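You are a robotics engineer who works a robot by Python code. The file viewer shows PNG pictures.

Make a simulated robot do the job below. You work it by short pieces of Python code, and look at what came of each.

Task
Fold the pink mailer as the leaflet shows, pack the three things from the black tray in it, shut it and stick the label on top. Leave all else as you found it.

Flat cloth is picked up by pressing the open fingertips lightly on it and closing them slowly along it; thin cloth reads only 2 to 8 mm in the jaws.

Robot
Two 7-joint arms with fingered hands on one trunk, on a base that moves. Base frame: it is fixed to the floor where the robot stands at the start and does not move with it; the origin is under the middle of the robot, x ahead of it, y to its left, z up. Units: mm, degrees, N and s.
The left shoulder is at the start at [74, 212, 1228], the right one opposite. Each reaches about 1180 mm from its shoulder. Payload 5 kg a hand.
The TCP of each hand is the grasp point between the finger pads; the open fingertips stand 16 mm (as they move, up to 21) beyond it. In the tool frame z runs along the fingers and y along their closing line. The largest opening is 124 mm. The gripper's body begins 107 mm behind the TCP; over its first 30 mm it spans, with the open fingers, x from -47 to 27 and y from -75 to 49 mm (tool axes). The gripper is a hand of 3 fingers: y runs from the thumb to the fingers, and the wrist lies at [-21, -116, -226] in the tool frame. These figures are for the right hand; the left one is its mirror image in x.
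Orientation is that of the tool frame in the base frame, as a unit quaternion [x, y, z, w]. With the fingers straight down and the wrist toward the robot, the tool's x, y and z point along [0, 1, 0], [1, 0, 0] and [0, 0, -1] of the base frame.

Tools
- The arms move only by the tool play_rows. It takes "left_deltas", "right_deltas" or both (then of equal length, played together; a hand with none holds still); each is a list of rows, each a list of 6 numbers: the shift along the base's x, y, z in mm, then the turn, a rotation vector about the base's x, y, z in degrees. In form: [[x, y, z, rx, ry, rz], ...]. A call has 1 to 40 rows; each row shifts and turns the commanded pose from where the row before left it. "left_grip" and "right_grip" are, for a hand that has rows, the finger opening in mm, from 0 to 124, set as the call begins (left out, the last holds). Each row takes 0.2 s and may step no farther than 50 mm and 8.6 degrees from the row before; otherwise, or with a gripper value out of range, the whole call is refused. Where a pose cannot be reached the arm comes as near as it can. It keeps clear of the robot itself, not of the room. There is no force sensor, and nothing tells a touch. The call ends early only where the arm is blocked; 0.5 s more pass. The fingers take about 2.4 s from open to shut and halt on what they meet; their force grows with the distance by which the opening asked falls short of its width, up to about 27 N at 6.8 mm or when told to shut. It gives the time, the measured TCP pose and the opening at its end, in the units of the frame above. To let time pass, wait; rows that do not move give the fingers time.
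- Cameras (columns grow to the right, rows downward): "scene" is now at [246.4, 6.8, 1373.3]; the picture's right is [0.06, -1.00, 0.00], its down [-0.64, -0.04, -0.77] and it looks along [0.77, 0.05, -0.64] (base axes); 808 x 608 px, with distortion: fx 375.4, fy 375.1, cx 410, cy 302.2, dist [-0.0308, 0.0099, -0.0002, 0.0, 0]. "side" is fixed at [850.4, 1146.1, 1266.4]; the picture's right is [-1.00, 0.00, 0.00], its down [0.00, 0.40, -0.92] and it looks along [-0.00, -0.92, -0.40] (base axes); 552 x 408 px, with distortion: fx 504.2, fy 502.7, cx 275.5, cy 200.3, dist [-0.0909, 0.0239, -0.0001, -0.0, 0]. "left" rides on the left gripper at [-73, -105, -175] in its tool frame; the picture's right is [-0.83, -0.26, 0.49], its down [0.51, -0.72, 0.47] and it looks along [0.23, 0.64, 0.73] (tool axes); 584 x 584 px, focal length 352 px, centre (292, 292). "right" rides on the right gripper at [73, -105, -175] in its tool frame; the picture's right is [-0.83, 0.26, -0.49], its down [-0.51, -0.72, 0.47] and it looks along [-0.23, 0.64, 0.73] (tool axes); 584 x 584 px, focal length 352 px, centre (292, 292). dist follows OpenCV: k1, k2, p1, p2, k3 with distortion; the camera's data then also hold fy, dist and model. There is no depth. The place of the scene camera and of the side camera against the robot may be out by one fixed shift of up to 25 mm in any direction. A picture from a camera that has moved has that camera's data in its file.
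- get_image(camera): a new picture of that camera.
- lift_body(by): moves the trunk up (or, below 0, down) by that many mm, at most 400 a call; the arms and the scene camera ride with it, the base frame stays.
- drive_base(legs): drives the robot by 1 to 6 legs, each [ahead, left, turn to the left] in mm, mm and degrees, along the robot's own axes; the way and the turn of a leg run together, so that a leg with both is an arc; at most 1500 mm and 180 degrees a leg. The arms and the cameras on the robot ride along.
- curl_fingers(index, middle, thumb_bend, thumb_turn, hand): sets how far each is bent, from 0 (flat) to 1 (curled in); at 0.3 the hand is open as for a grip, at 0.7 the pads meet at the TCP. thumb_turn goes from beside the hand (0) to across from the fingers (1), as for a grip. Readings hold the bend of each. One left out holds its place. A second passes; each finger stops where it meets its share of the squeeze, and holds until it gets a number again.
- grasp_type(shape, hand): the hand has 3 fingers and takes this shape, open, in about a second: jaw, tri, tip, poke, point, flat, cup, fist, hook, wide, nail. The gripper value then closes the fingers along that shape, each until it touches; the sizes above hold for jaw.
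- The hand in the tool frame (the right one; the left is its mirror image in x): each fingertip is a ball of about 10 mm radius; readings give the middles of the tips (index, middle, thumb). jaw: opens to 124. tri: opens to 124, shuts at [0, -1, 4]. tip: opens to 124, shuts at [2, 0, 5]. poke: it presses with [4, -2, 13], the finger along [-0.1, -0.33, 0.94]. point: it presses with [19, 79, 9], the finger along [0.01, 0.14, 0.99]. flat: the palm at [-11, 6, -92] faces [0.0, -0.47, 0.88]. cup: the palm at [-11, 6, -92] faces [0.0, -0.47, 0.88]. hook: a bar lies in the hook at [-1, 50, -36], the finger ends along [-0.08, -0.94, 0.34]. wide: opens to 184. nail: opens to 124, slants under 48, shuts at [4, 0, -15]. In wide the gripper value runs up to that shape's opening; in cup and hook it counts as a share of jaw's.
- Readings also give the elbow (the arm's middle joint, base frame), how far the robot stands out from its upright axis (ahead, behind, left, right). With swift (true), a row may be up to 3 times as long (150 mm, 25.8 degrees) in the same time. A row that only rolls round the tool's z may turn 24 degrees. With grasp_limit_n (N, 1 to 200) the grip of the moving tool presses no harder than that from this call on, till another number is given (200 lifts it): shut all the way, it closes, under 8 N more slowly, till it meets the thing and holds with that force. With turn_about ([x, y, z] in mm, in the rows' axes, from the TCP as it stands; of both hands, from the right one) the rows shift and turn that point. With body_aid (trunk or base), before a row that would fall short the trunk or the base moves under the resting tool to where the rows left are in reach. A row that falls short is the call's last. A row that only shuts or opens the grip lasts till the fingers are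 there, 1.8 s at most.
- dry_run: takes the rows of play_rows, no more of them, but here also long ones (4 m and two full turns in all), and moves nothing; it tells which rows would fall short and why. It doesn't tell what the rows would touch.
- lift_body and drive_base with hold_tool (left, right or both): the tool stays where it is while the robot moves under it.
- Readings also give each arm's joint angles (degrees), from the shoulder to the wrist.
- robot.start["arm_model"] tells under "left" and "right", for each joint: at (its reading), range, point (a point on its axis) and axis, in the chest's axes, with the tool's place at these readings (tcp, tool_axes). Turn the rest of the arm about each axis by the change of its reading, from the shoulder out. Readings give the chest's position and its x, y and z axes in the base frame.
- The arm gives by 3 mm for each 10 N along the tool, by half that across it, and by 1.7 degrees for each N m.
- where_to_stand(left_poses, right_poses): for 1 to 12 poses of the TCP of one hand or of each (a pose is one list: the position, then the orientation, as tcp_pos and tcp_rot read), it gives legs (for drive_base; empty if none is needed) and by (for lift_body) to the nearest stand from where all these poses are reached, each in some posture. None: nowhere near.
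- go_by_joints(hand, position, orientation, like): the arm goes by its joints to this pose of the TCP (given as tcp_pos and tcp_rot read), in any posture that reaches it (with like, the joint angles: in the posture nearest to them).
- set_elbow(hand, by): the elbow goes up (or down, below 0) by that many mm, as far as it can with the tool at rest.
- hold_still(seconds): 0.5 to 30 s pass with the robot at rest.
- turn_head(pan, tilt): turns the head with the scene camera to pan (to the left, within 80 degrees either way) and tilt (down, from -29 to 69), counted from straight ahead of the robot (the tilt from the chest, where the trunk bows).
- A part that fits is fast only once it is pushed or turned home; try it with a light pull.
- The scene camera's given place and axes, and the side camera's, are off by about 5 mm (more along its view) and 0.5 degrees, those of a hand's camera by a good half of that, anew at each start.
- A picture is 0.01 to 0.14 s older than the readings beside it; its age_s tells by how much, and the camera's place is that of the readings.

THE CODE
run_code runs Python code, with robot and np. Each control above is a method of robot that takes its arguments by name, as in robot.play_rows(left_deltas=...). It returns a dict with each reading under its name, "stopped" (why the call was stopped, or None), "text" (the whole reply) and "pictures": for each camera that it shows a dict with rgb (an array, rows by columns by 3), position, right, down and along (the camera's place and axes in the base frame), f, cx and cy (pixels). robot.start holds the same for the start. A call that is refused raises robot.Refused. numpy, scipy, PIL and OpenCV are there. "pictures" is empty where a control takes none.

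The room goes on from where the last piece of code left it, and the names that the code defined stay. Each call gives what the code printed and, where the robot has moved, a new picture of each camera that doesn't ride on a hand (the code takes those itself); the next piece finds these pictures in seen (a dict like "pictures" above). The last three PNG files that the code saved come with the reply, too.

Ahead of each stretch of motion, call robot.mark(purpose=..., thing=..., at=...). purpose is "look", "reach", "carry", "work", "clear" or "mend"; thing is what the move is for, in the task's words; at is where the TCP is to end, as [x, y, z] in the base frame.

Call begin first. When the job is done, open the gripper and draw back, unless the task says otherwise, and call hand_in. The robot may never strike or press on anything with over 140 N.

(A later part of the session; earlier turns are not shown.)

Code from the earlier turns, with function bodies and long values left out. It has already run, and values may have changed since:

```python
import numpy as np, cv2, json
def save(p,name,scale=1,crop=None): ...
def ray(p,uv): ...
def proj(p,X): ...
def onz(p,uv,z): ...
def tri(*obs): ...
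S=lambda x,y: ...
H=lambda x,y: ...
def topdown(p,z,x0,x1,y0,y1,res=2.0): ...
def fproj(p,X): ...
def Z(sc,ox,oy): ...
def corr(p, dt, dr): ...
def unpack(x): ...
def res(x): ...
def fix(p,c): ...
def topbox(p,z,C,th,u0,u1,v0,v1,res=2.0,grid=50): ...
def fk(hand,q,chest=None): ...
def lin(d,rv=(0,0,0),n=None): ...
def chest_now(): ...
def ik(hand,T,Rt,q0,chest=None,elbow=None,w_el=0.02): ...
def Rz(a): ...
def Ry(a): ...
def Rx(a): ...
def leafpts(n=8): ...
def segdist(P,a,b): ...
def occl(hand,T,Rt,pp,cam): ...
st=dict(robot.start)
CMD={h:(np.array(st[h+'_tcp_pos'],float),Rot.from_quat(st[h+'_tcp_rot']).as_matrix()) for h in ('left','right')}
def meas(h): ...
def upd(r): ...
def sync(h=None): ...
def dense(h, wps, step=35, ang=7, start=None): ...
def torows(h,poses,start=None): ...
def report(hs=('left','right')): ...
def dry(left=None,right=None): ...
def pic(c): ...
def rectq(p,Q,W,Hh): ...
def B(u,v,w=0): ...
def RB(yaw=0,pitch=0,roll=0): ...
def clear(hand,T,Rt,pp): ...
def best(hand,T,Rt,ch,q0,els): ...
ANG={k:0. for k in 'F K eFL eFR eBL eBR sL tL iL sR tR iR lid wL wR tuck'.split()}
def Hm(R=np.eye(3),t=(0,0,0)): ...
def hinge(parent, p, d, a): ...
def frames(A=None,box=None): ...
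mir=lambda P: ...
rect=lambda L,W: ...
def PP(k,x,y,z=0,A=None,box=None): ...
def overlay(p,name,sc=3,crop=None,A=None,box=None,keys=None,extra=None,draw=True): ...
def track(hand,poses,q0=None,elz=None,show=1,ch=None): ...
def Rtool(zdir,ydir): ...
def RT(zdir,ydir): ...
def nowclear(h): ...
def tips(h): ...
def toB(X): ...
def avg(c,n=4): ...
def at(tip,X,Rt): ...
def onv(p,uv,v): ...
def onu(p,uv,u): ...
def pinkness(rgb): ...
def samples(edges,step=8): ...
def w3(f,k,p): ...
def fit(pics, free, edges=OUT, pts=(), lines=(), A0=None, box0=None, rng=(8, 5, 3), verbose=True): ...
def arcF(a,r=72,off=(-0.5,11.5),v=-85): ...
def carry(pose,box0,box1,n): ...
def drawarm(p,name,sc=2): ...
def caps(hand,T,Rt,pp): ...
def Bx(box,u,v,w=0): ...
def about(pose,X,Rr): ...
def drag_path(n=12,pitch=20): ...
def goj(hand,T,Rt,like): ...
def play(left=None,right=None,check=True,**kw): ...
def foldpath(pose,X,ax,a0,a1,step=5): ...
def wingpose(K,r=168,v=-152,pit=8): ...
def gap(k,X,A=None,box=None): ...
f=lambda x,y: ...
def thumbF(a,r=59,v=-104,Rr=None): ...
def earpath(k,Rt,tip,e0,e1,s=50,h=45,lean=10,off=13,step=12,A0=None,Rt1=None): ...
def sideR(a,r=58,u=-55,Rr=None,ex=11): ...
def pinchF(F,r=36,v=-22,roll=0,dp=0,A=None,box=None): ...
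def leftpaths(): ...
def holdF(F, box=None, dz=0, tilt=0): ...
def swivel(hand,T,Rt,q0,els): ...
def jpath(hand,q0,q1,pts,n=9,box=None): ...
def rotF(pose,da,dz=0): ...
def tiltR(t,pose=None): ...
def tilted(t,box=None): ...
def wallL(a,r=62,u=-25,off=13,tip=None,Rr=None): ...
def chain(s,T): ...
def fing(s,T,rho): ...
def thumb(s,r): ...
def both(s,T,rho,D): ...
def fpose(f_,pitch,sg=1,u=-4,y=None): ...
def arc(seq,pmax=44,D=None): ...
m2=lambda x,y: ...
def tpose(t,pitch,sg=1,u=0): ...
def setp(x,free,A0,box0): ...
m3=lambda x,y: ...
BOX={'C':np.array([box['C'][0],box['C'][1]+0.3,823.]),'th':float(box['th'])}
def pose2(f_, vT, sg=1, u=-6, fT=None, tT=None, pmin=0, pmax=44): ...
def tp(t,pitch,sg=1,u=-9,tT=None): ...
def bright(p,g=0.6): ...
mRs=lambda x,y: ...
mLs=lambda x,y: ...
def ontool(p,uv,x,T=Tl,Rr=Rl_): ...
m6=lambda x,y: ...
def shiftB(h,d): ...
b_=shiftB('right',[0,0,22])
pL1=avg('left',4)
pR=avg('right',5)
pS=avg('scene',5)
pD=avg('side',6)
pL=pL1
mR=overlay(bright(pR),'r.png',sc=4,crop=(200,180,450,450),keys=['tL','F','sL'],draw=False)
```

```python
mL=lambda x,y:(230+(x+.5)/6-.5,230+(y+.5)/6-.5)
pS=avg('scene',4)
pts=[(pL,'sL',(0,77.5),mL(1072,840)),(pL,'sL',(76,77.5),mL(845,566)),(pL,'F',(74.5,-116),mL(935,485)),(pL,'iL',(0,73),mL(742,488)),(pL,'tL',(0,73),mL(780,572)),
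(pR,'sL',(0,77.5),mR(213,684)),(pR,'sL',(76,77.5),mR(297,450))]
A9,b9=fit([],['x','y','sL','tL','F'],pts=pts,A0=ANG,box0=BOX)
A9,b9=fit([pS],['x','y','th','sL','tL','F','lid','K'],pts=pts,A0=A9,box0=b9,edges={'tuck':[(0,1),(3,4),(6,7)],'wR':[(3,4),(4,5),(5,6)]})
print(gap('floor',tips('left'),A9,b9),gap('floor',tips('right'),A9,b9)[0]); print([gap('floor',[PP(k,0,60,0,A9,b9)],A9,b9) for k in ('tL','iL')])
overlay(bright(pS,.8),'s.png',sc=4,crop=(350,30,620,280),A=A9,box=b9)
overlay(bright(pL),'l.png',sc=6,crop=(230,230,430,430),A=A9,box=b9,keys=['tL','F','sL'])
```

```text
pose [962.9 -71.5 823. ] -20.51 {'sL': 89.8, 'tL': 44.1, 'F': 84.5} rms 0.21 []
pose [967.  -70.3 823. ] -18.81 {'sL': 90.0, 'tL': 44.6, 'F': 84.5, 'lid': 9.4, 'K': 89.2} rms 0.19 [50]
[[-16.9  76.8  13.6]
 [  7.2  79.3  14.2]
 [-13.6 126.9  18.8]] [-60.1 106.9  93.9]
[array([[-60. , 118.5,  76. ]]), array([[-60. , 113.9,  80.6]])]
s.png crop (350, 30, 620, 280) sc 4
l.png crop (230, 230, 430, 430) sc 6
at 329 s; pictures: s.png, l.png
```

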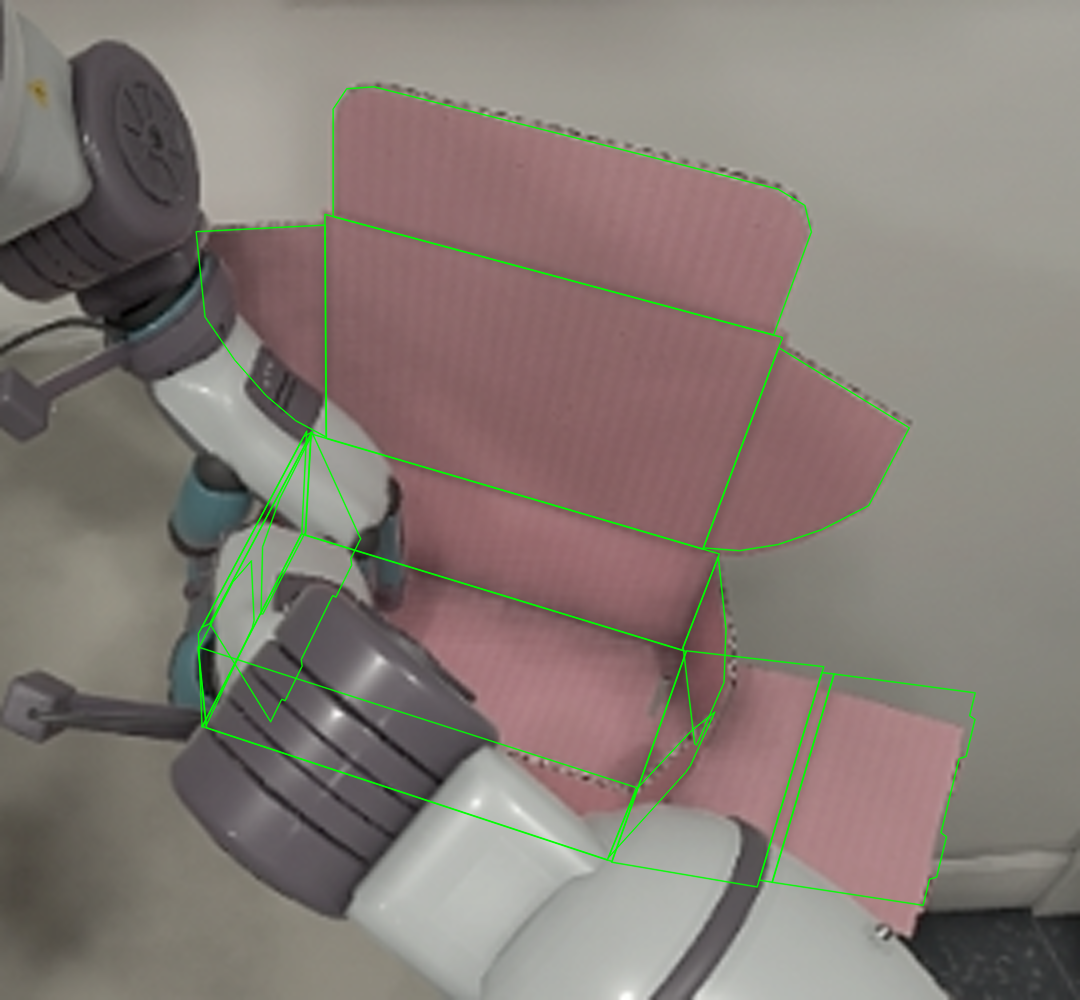

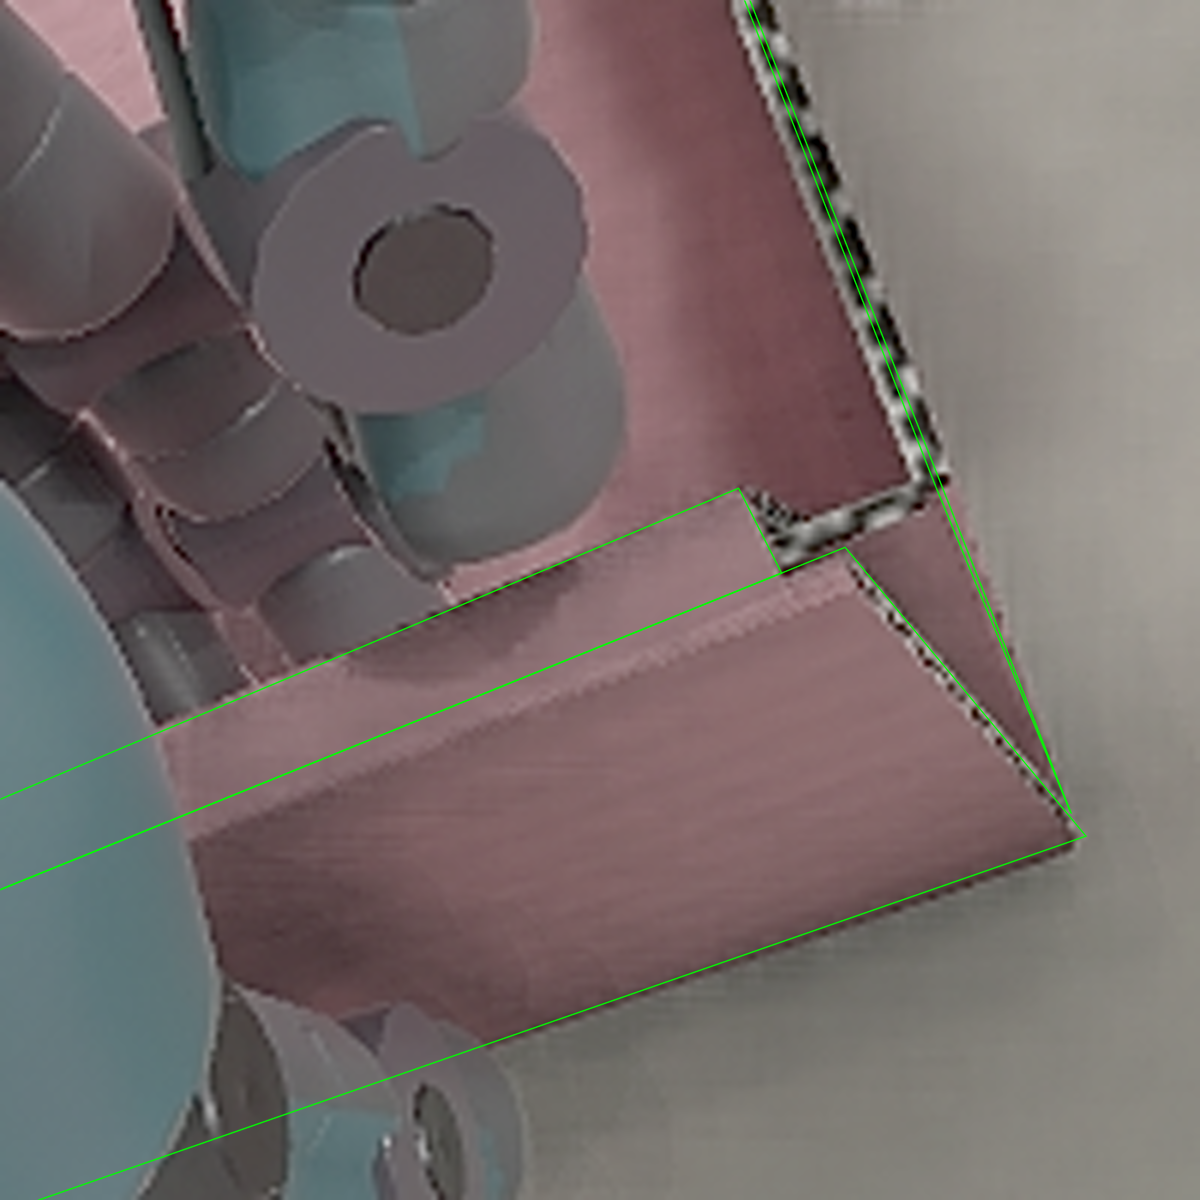

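```python
BOX.update(C=b9['C'].copy(),th=b9['th'])
for k in ('sL','F','K','lid'): ANG[k]=A9[k]
ANG.update(tL=80,iL=85)
tp0=toB(tips('right')[0]); print(tp0)
base=CMD['right']
def topw(w,dv=1.8): return (base[0]+Rz(BOX['th'])@np.array([1,dv,w-tp0[2]]),base[1])
robot.mark(purpose='work',thing='top crease of the left side wall',at=[float(x) for x in topw(63)[0]])
r=play(right=dense('right',[topw(88)+(3,),topw(74)+(3.5,)]),quiet=True); print(toB(tips('right')[0]),st['right_fingertips'][0],meas('right')[0]-CMD['right'][0])
pL1=avg('left',3)
if abs(toB(tips('right')[0])[1]-111)<4 and toB(tips('right')[0])[2]>80:
    r=play(right=dense('right',[topw(63,0.5)+(3,)]),quiet=True); print(toB(tips('right')[0]),st['right_fingertips'][0],meas('right')[0]-CMD['right'][0])
print(toB(tips('left')))
pL=avg('left',4)
overlay(bright(pL1),'l1.png',sc=6,crop=(230,230,430,430),keys=['tL','F','sL'],extra=[tips('right')[0]])
overlay(bright(pL),'l.png',sc=6,crop=(230,230,430,430),keys=['tL','F','sL'],extra=[tips('right')[0]])
```

```text
[-60.1 106.9  93.9]
[-54.  112.8  82.5] [19.8, 81.0, -0.5] [-0.2  0.3  4.1]
[-54.1 111.5  81.7] [21.5, 82.2, -2.6] [-0.6 -0.3  9.4]
[[-19.1  78.2  13.9]
 [  4.8  80.7  14.9]
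 [-15.2 130.3  18.8]]
l1.png crop (230, 230, 430, 430) sc 6
l.png crop (230, 230, 430, 430) sc 6
at 333 s; pictures: scene, side, l1.png, l.png
```

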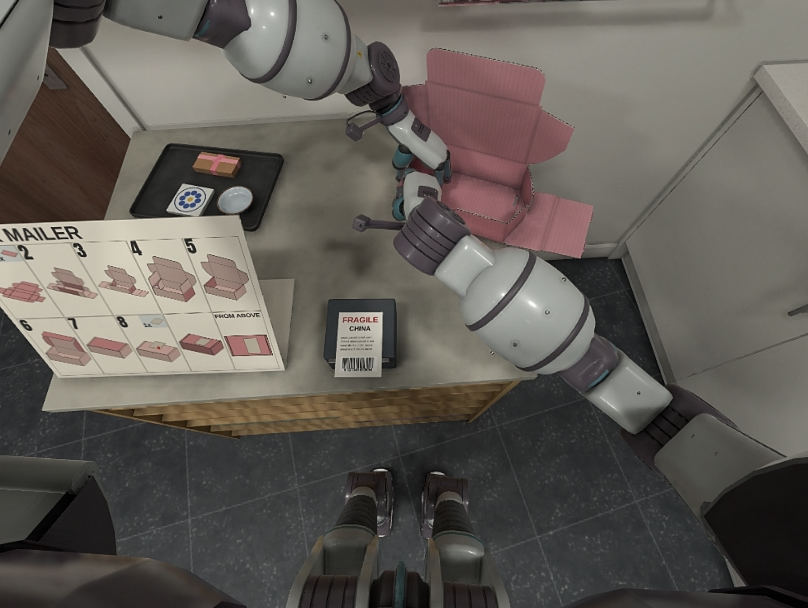

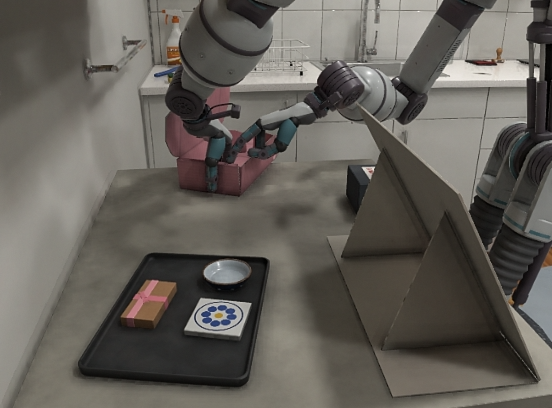

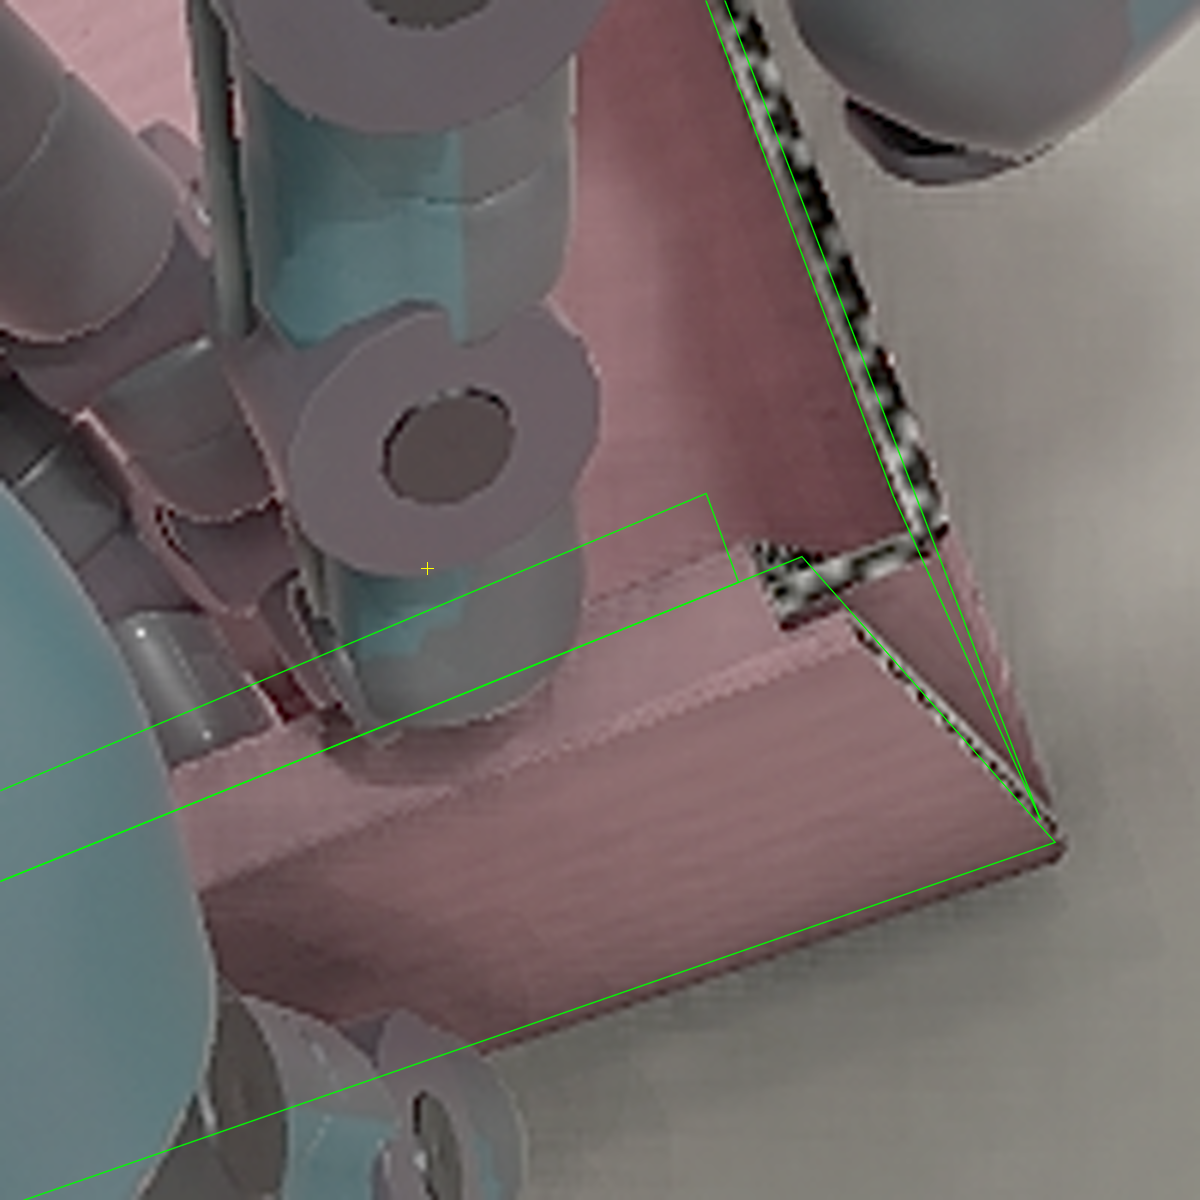

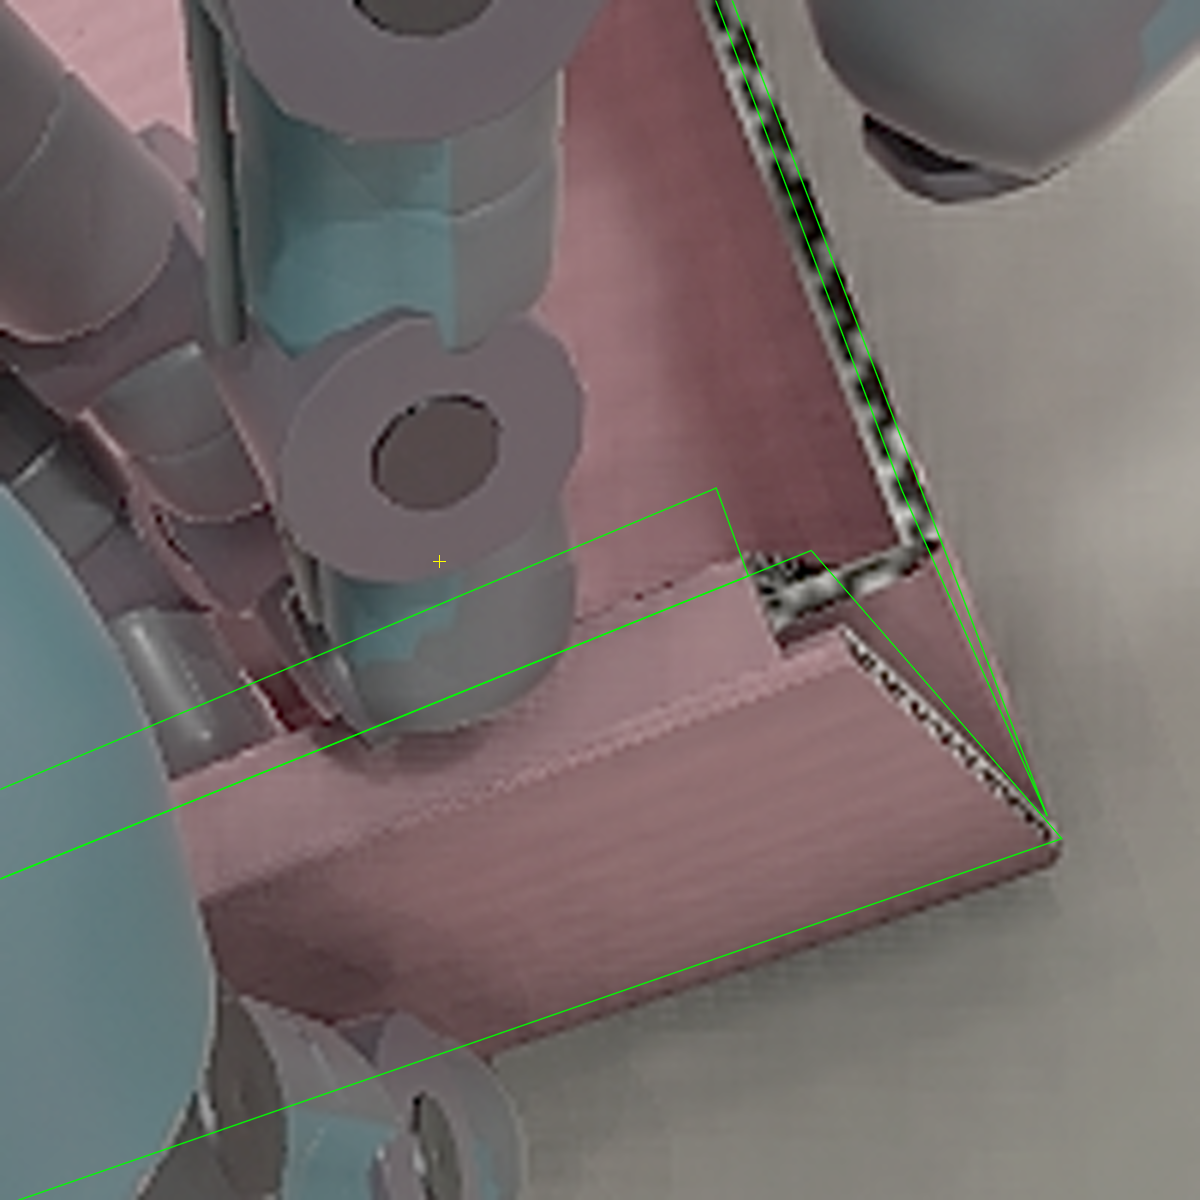

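```python
r=play(right=dense('right',[topw(74,-4.5)+(2.5,)]),quiet=True); print(toB(tips('right')[0]),st['right_fingertips'][0],meas('right')[0]-CMD['right'][0]); print(toB(tips('left')))
pL=avg('left',4); pR=avg('right',4); pS=avg('scene',4)
mL=overlay(bright(pL),'l.png',sc=6,crop=(230,230,430,430),keys=['tL','F','sL'],extra=[tips('right')[0]])
mR=overlay(bright(pR),'r.png',sc=2,crop=(0,0,584,584),keys=['tL','F','sL'])
```

```text
[-58.5 105.6  80.8] [16.9, 74.5, 2.0] [1.5 2.3 6.4]
[[-18.3  77.2  13.2]
 [  6.1  80.   11.7]
 [-14.4 129.3  18.2]]
l.png crop (230, 230, 430, 430) sc 6
r.png crop (0, 0, 584, 584) sc 2
at 334 s; pictures: scene, side, l.png, r.png
```

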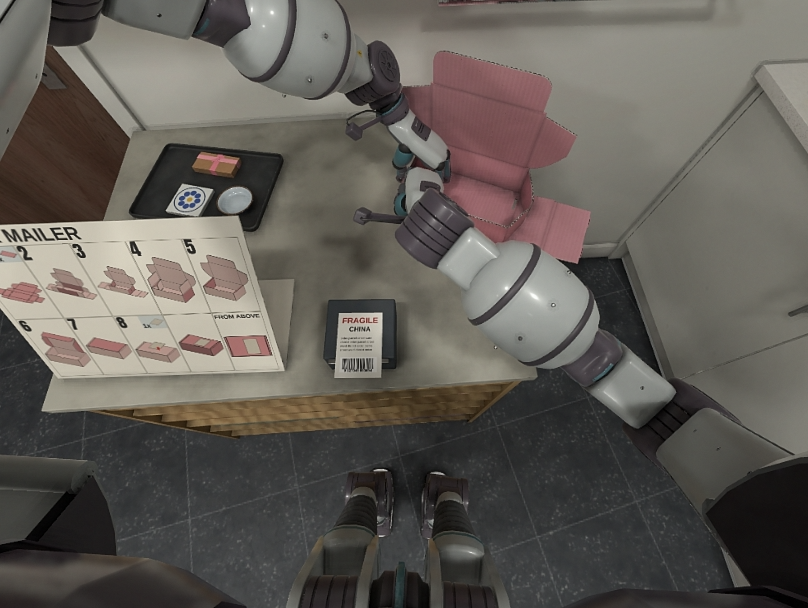

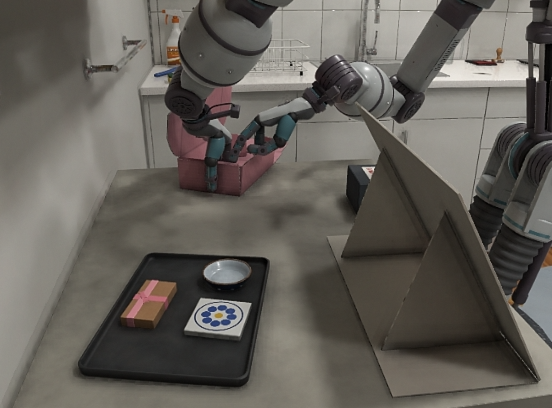

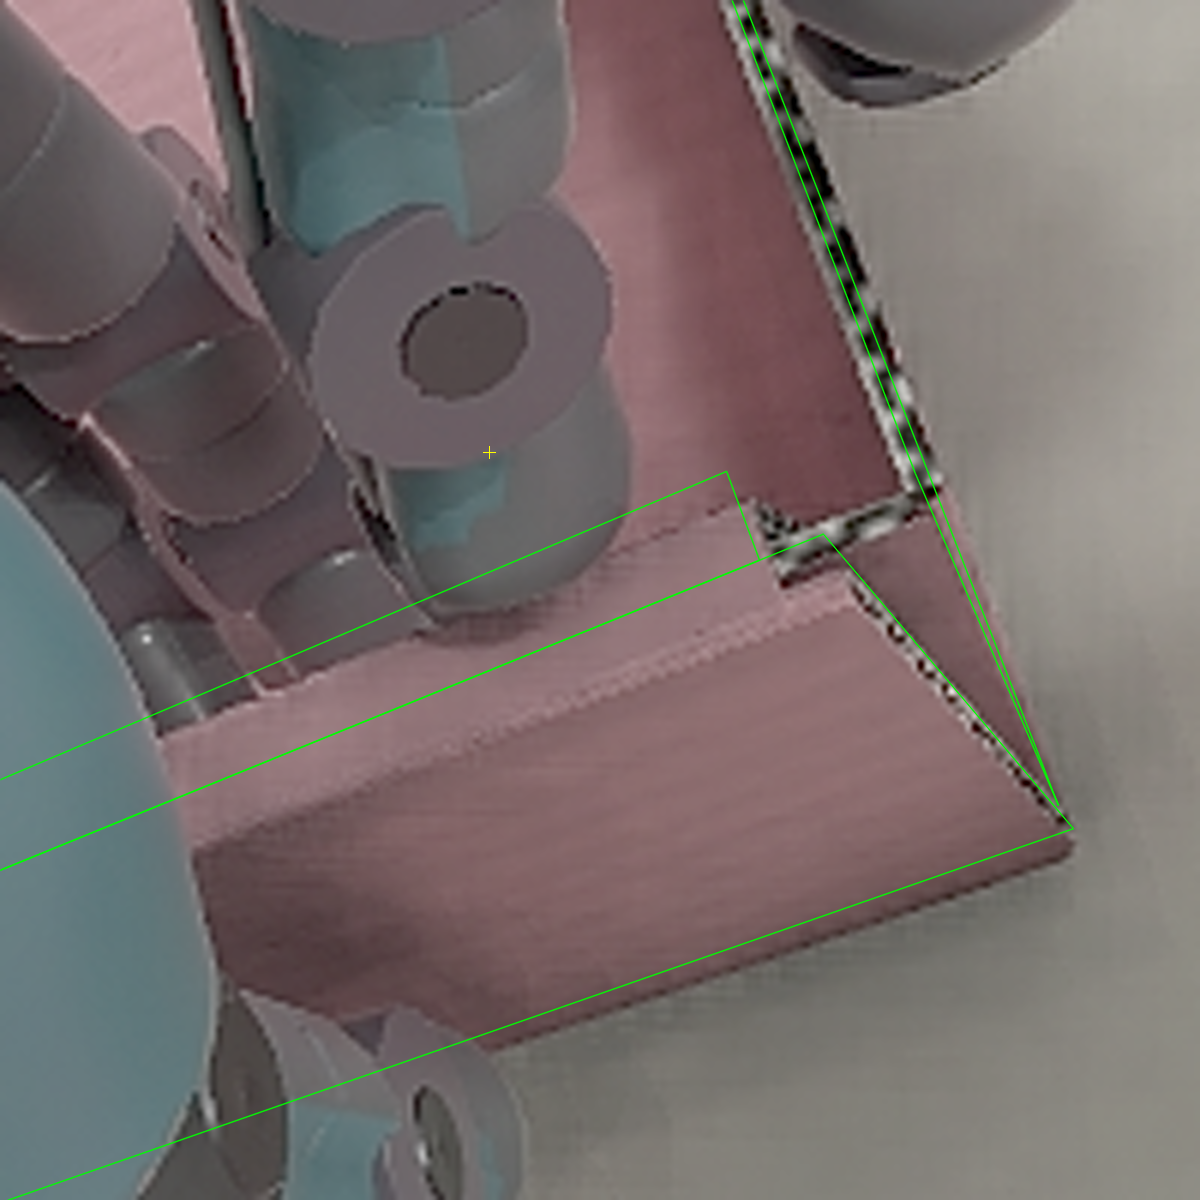

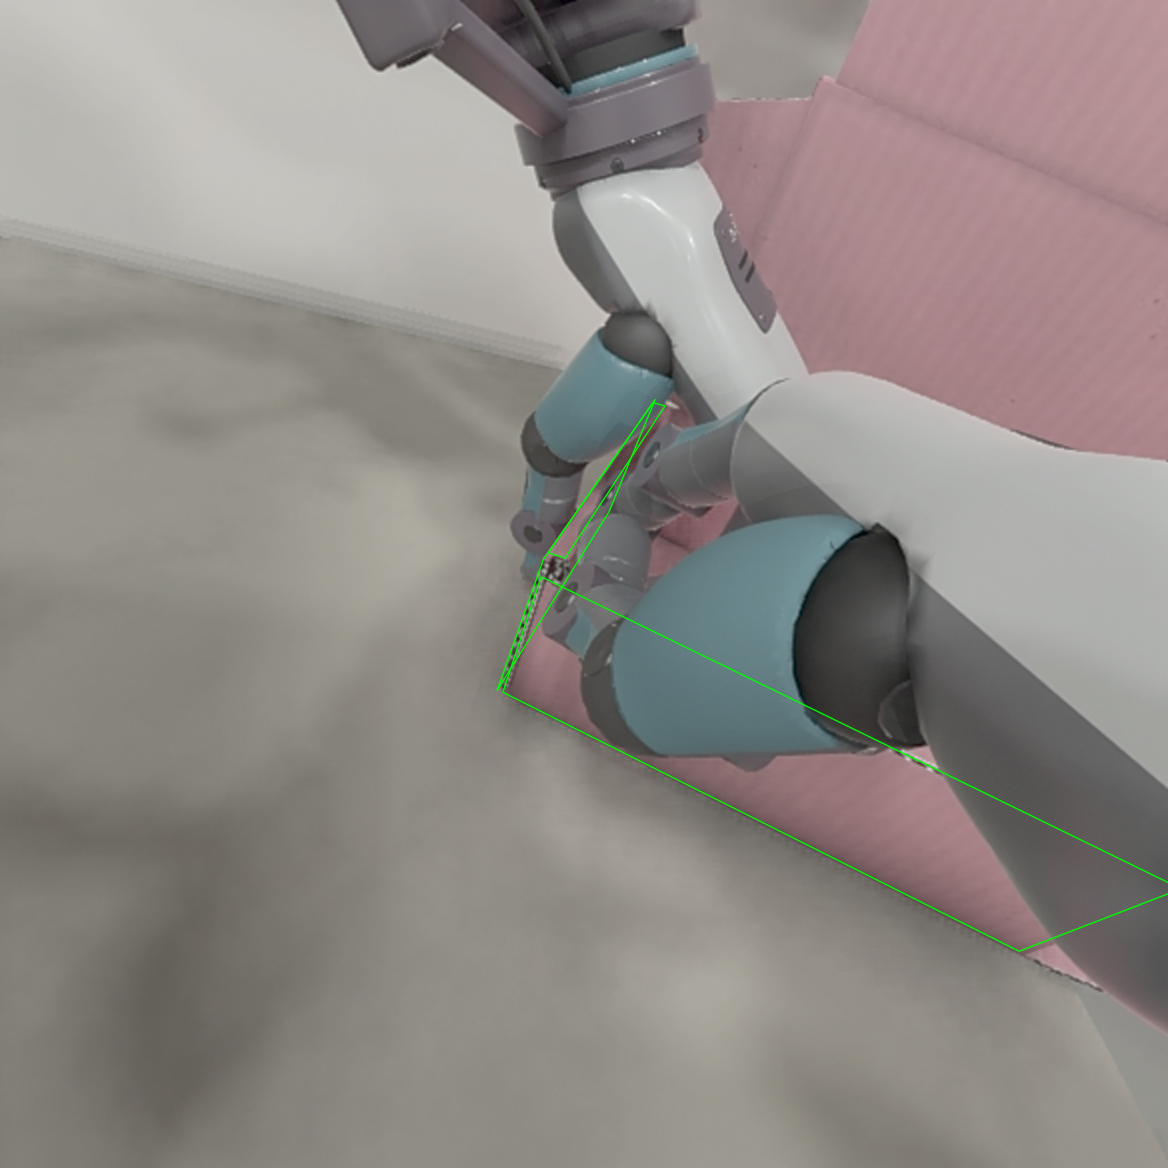

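```python
ims=[pic('right') for i in range(12)]
pR=dict(ims[0]); pR['rgb']=np.mean([i['rgb'] for i in ims],0).astype(np.uint8)
mR=overlay(bright(pR),'r.png',sc=24,crop=(258,264,302,310),draw=False)
A=dict(ANG); A.update(tL=90,iL=70)
mR=overlay(bright(pR),'r2.png',sc=24,crop=(258,264,302,310),A=A,keys=['sL','tL','iL','F','eFL'])
ims=[pic('left') for i in range(8)]
pL=dict(ims[0]); pL['rgb']=np.mean([i['rgb'] for i in ims],0).astype(np.uint8)
overlay(bright(pL),'l.png',sc=20,crop=(340,295,400,350),draw=False)
print(toB(pR['position']),toB(pL['position']))
```

```text
r.png crop (258, 264, 302, 310) sc 24
r2.png crop (258, 264, 302, 310) sc 24
l.png crop (340, 295, 400, 350) sc 20
[-265.2   85.2  234.3] [-98.4 179.7 200.2]
at 334 s; pictures: r.png, r2.png, l.png
```

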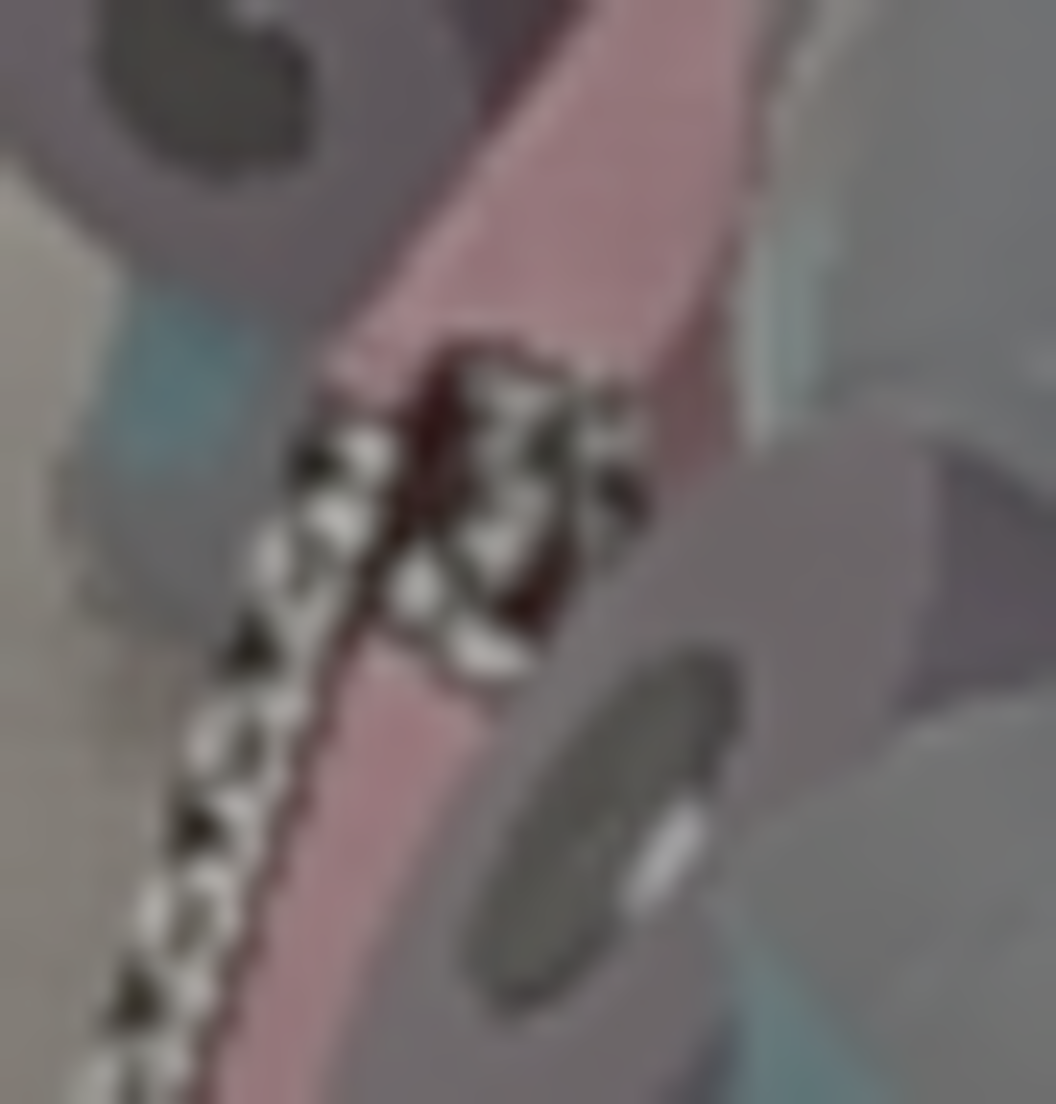

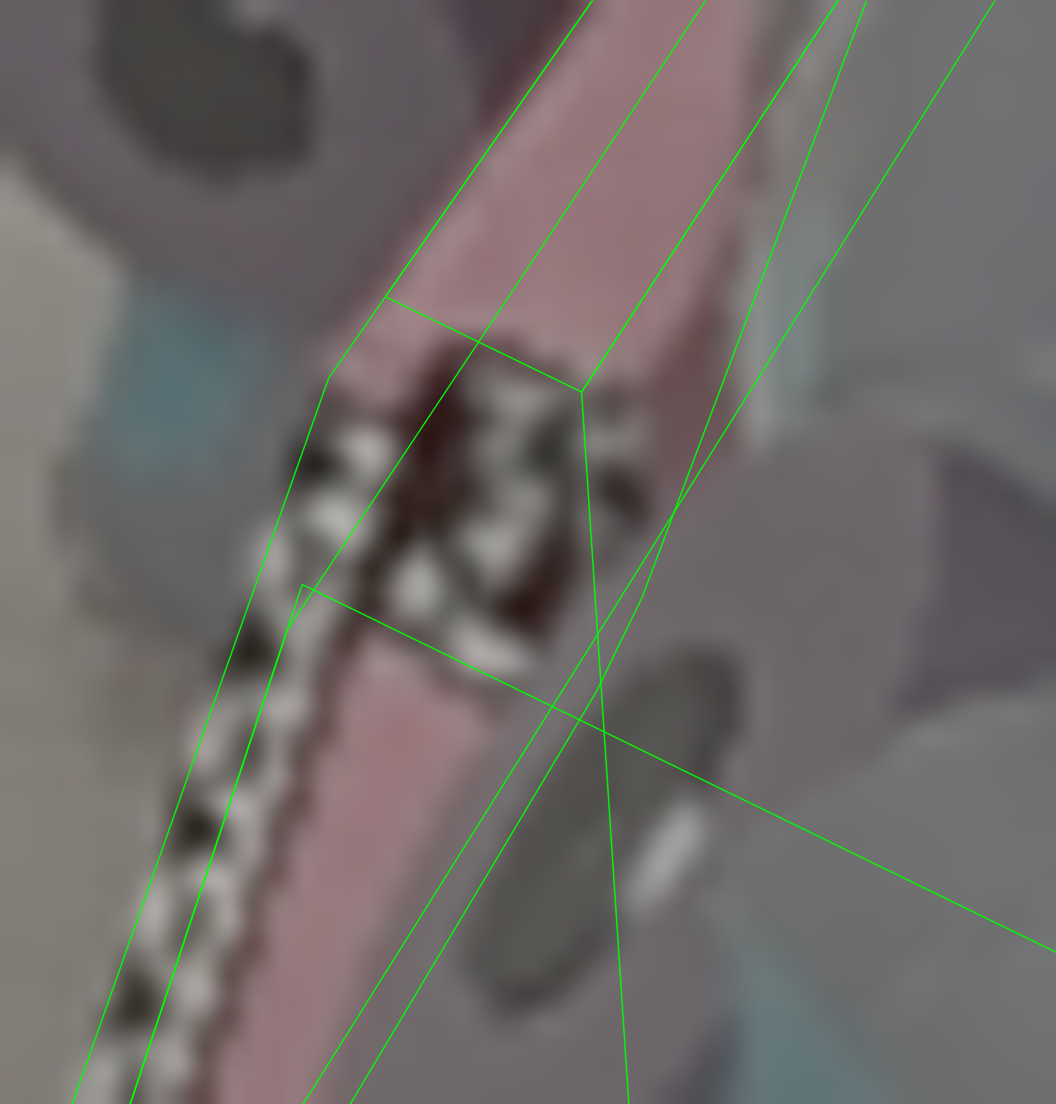

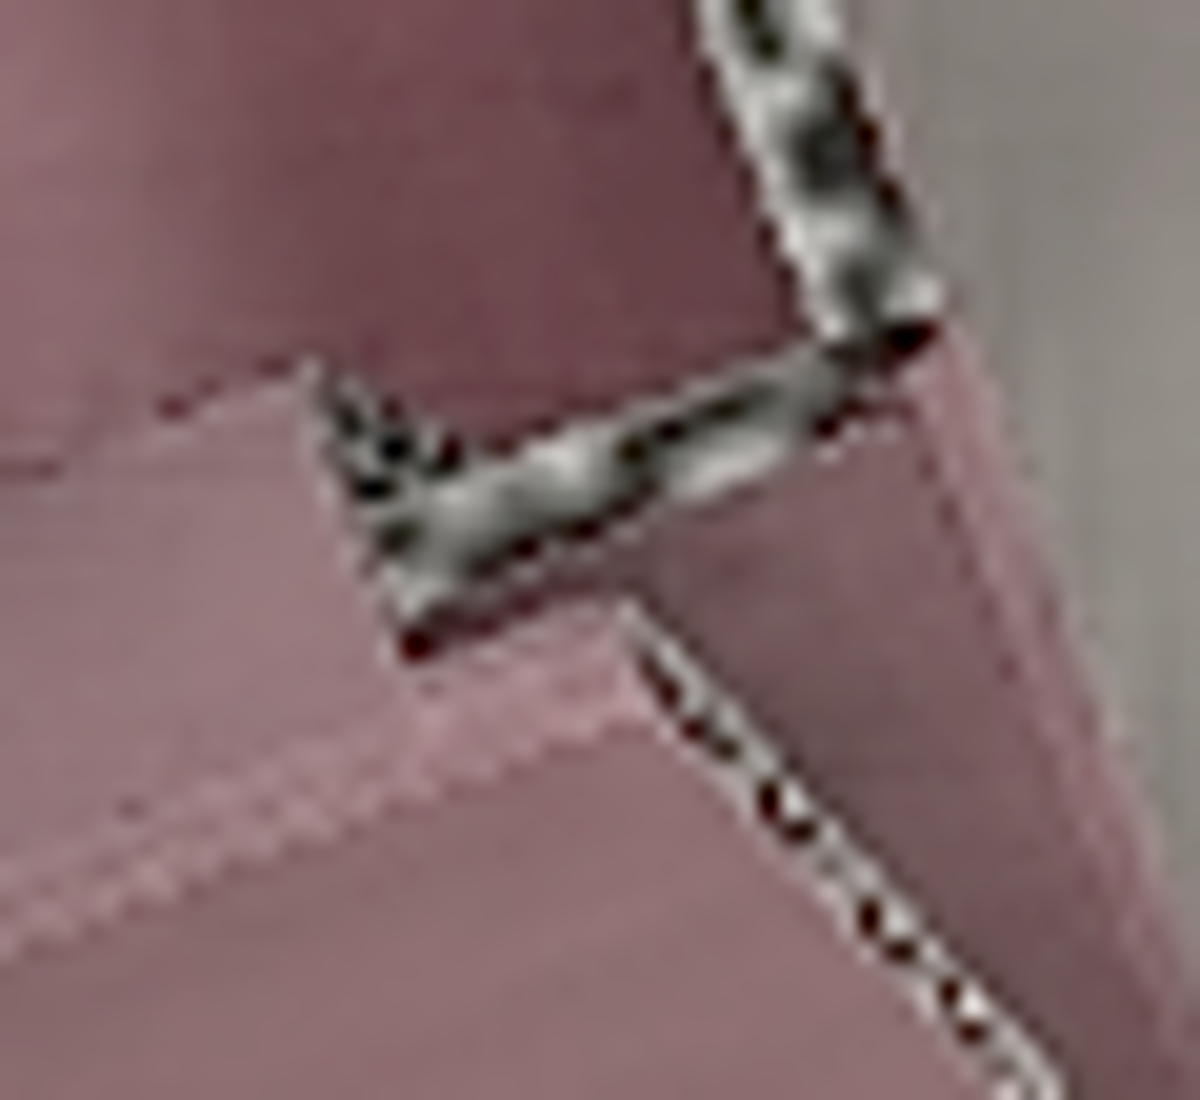

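```python
def endon(name='r.png',n=10,sc=22):
    ims=[pic('right') for i in range(n)]; p=dict(ims[0]); p['rgb']=np.mean([i['rgb'] for i in ims],0).astype(np.uint8)
    c=fproj(p,B(-73,115,76))[0].round().astype(int)
    overlay(bright(p),name,sc=sc,crop=(c[0]-24,c[1]-22,c[0]+24,c[1]+26),draw=False)
    u0=fproj(p,[B(-73,115,76),B(-73,114,76),B(-73,115,77)]); print('per mm: -v',(u0[1]-u0[0])*sc,'up',(u0[2]-u0[0])*sc); return p
robot.mark(purpose='work',thing='left inner wall, tabs into the slots',at=[float(x) for x in topw(92,0)[0]])
r=play(right=dense('right',[topw(86,-4.5)+(4,),topw(93,-1)+(6,)]),quiet=True); print(toB(tips('right')[0]),st['right_fingertips'][0])
r=upd(robot.curl_fingers(index=.8,middle=.8,hand='left')); print(st['left_bend'],toB(tips('left')))
r=upd(robot.hold_still(seconds=0.5)); print(st['left_bend'],toB(tips('left')))
pR=endon()
pL=avg('left',4)
mL=overlay(bright(pL),'l.png',sc=6,crop=(230,230,430,430),keys=['tL','F','sL'],extra=[tips('right')[0]])
```

```text
[-57.  108.7  93.3] [19.2, 76.0, -0.2]
[0.77, 0.73, 0.6, 1.0] [[-21.9 105.1  27.6]
 [  2.2  94.4  20.6]
 [-13.5 130.4  17.8]]
[0.77, 0.73, 0.6, 1.0] [[-21.9 105.2  27.5]
 [  2.3  94.5  20.5]
 [-13.4 130.5  17.7]]
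r.png crop (np.int64(255), np.int64(266), np.int64(303), np.int64(314)) sc 22
per mm: -v [26.9 13.6] up [  8.3 -20.9]
l.png crop (230, 230, 430, 430) sc 6
at 338 s; pictures: scene, side, r.png, l.png
```

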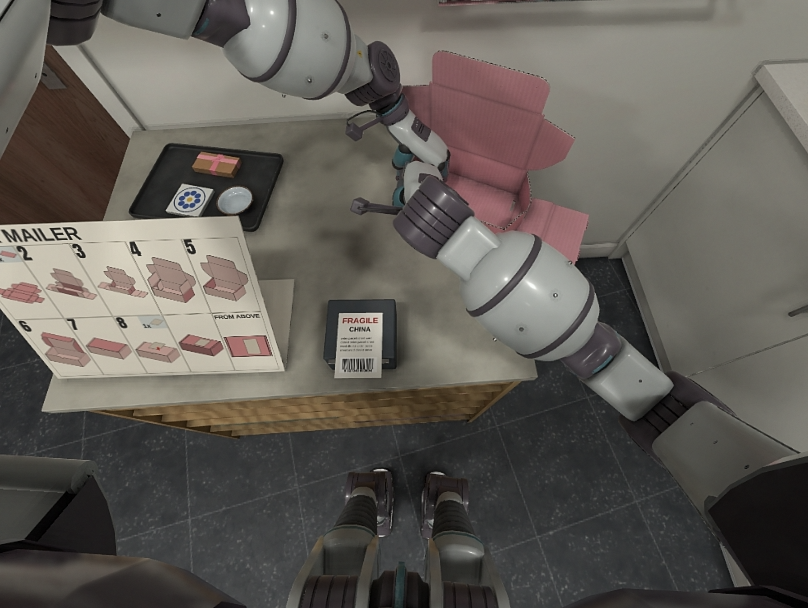

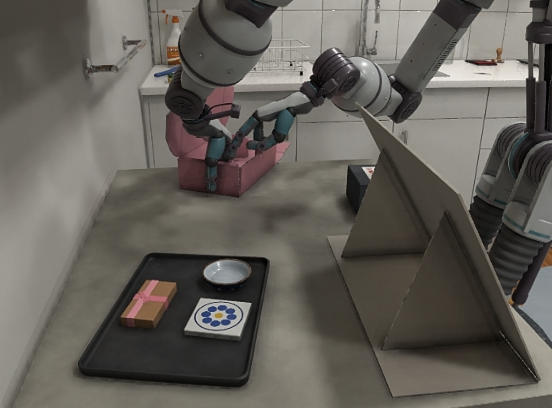

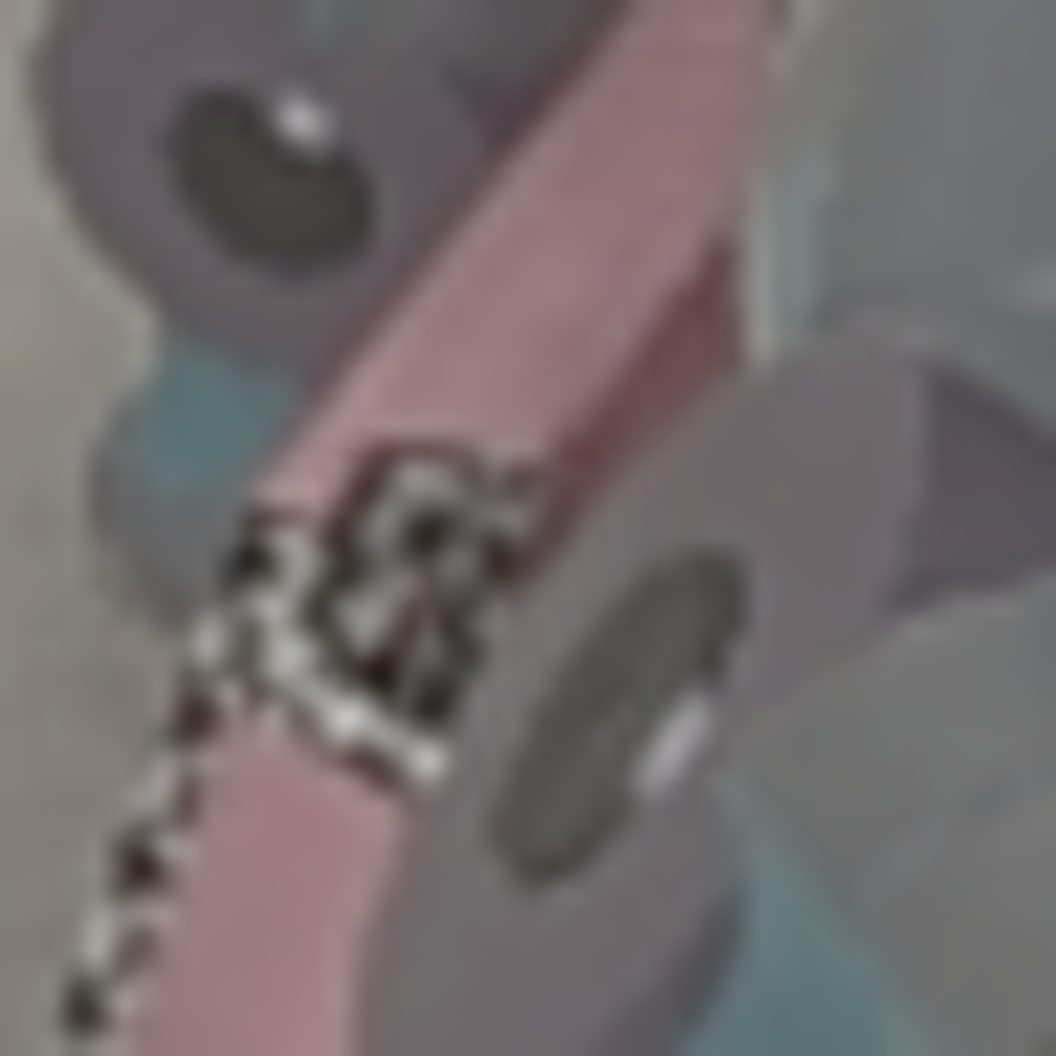

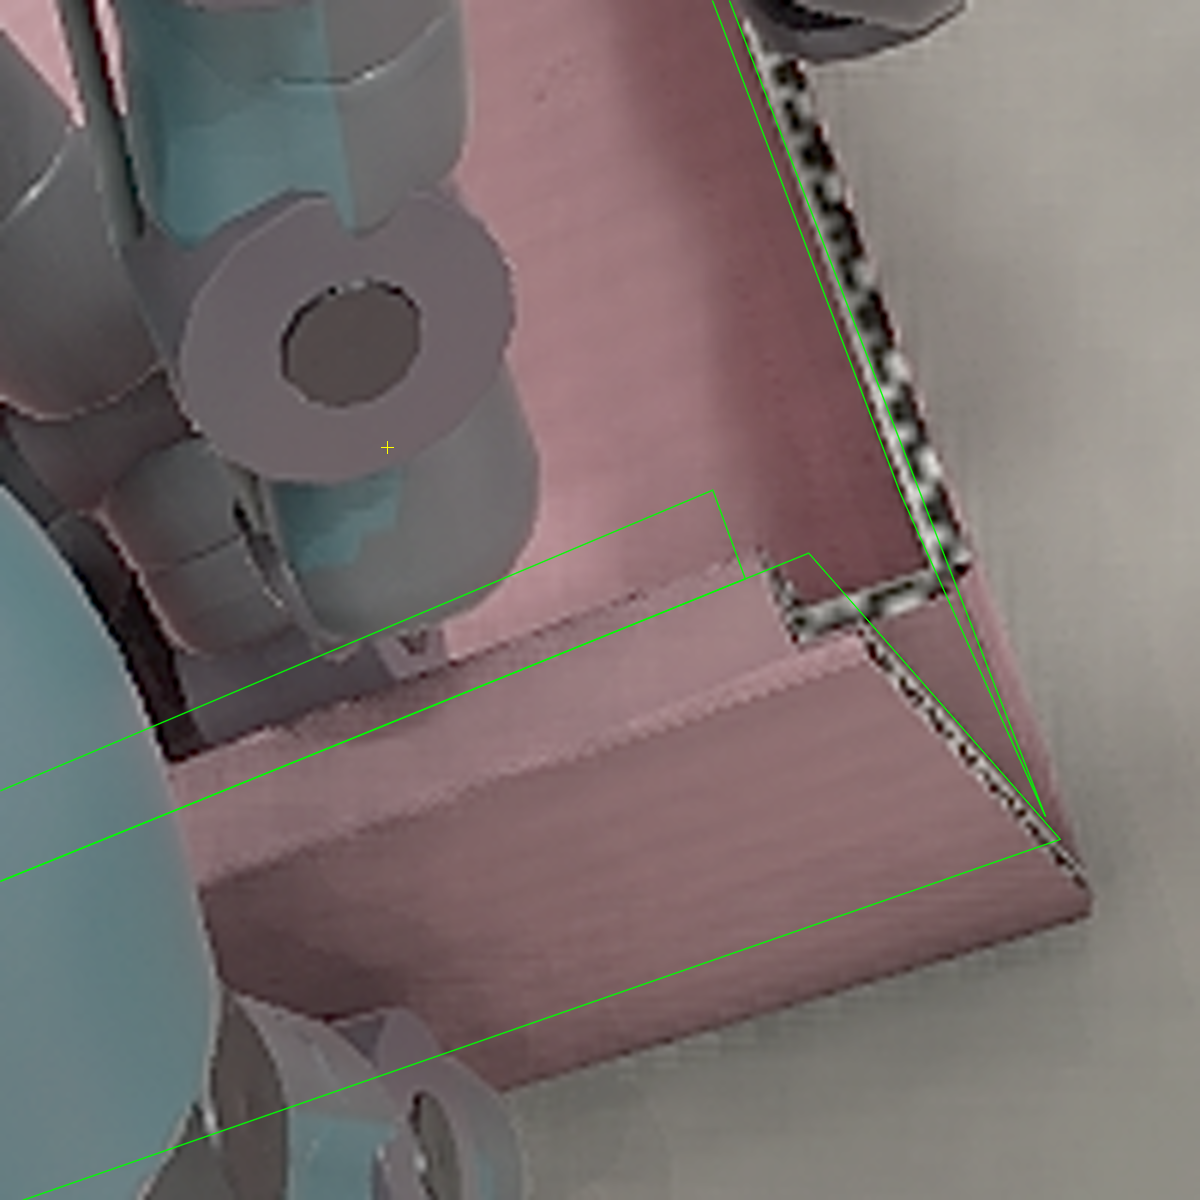

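```python
pS=avg('scene',4)
mE=lambda x,y:(255+(x+.5)/22-.5,266+(y+.5)/22-.5)
pts=[(pL,'sL',(0,77.5),mL(1085,890)),(pL,'sL',(76,77.5),mL(866,638)),(pL,'F',(74.5,-116),mL(955,568)),(pR,'sL',(76,77.5),mE(285,520)),(pR,'F',(74.5,-116),mE(265,660))]
lines=[(pL,'sL',(76,77.5),(76,-77.5),mL(200,875))]
A9,b9=fit([pS],['x','y','th','sL','F','lid','K'],pts=pts,lines=lines,A0=ANG,box0=BOX,edges={'tuck':[(0,1),(3,4),(6,7)],'wR':[(3,4),(4,5),(5,6)]})
print(gap('floor',tips('left'),A9,b9),gap('floor',tips('right'),A9,b9)[0])
overlay(bright(pL),'l.png',sc=6,crop=(230,230,430,430),A=A9,box=b9,keys=['tL','F','sL'],extra=[tips('right')[0]])
overlay(bright(pR),'r.png',sc=12,crop=(245,235,335,325),A=A9,box=b9,keys=['tL','F','sL'],extra=[tips('right')[0]])
```

```text
pose [963.8 -64.8 823. ] -20.34 {'sL': 89.5, 'F': 84.6, 'lid': 10.8, 'K': 87.6} rms 0.2 [50]
[[-19.7 100.6  27.5]
 [  4.7  90.6  20.5]
 [-11.9 126.1  17.7]] [-55.  102.9  92.8]
l.png crop (230, 230, 430, 430) sc 6
r.png crop (245, 235, 335, 325) sc 12
at 338 s; pictures: l.png, r.png
```

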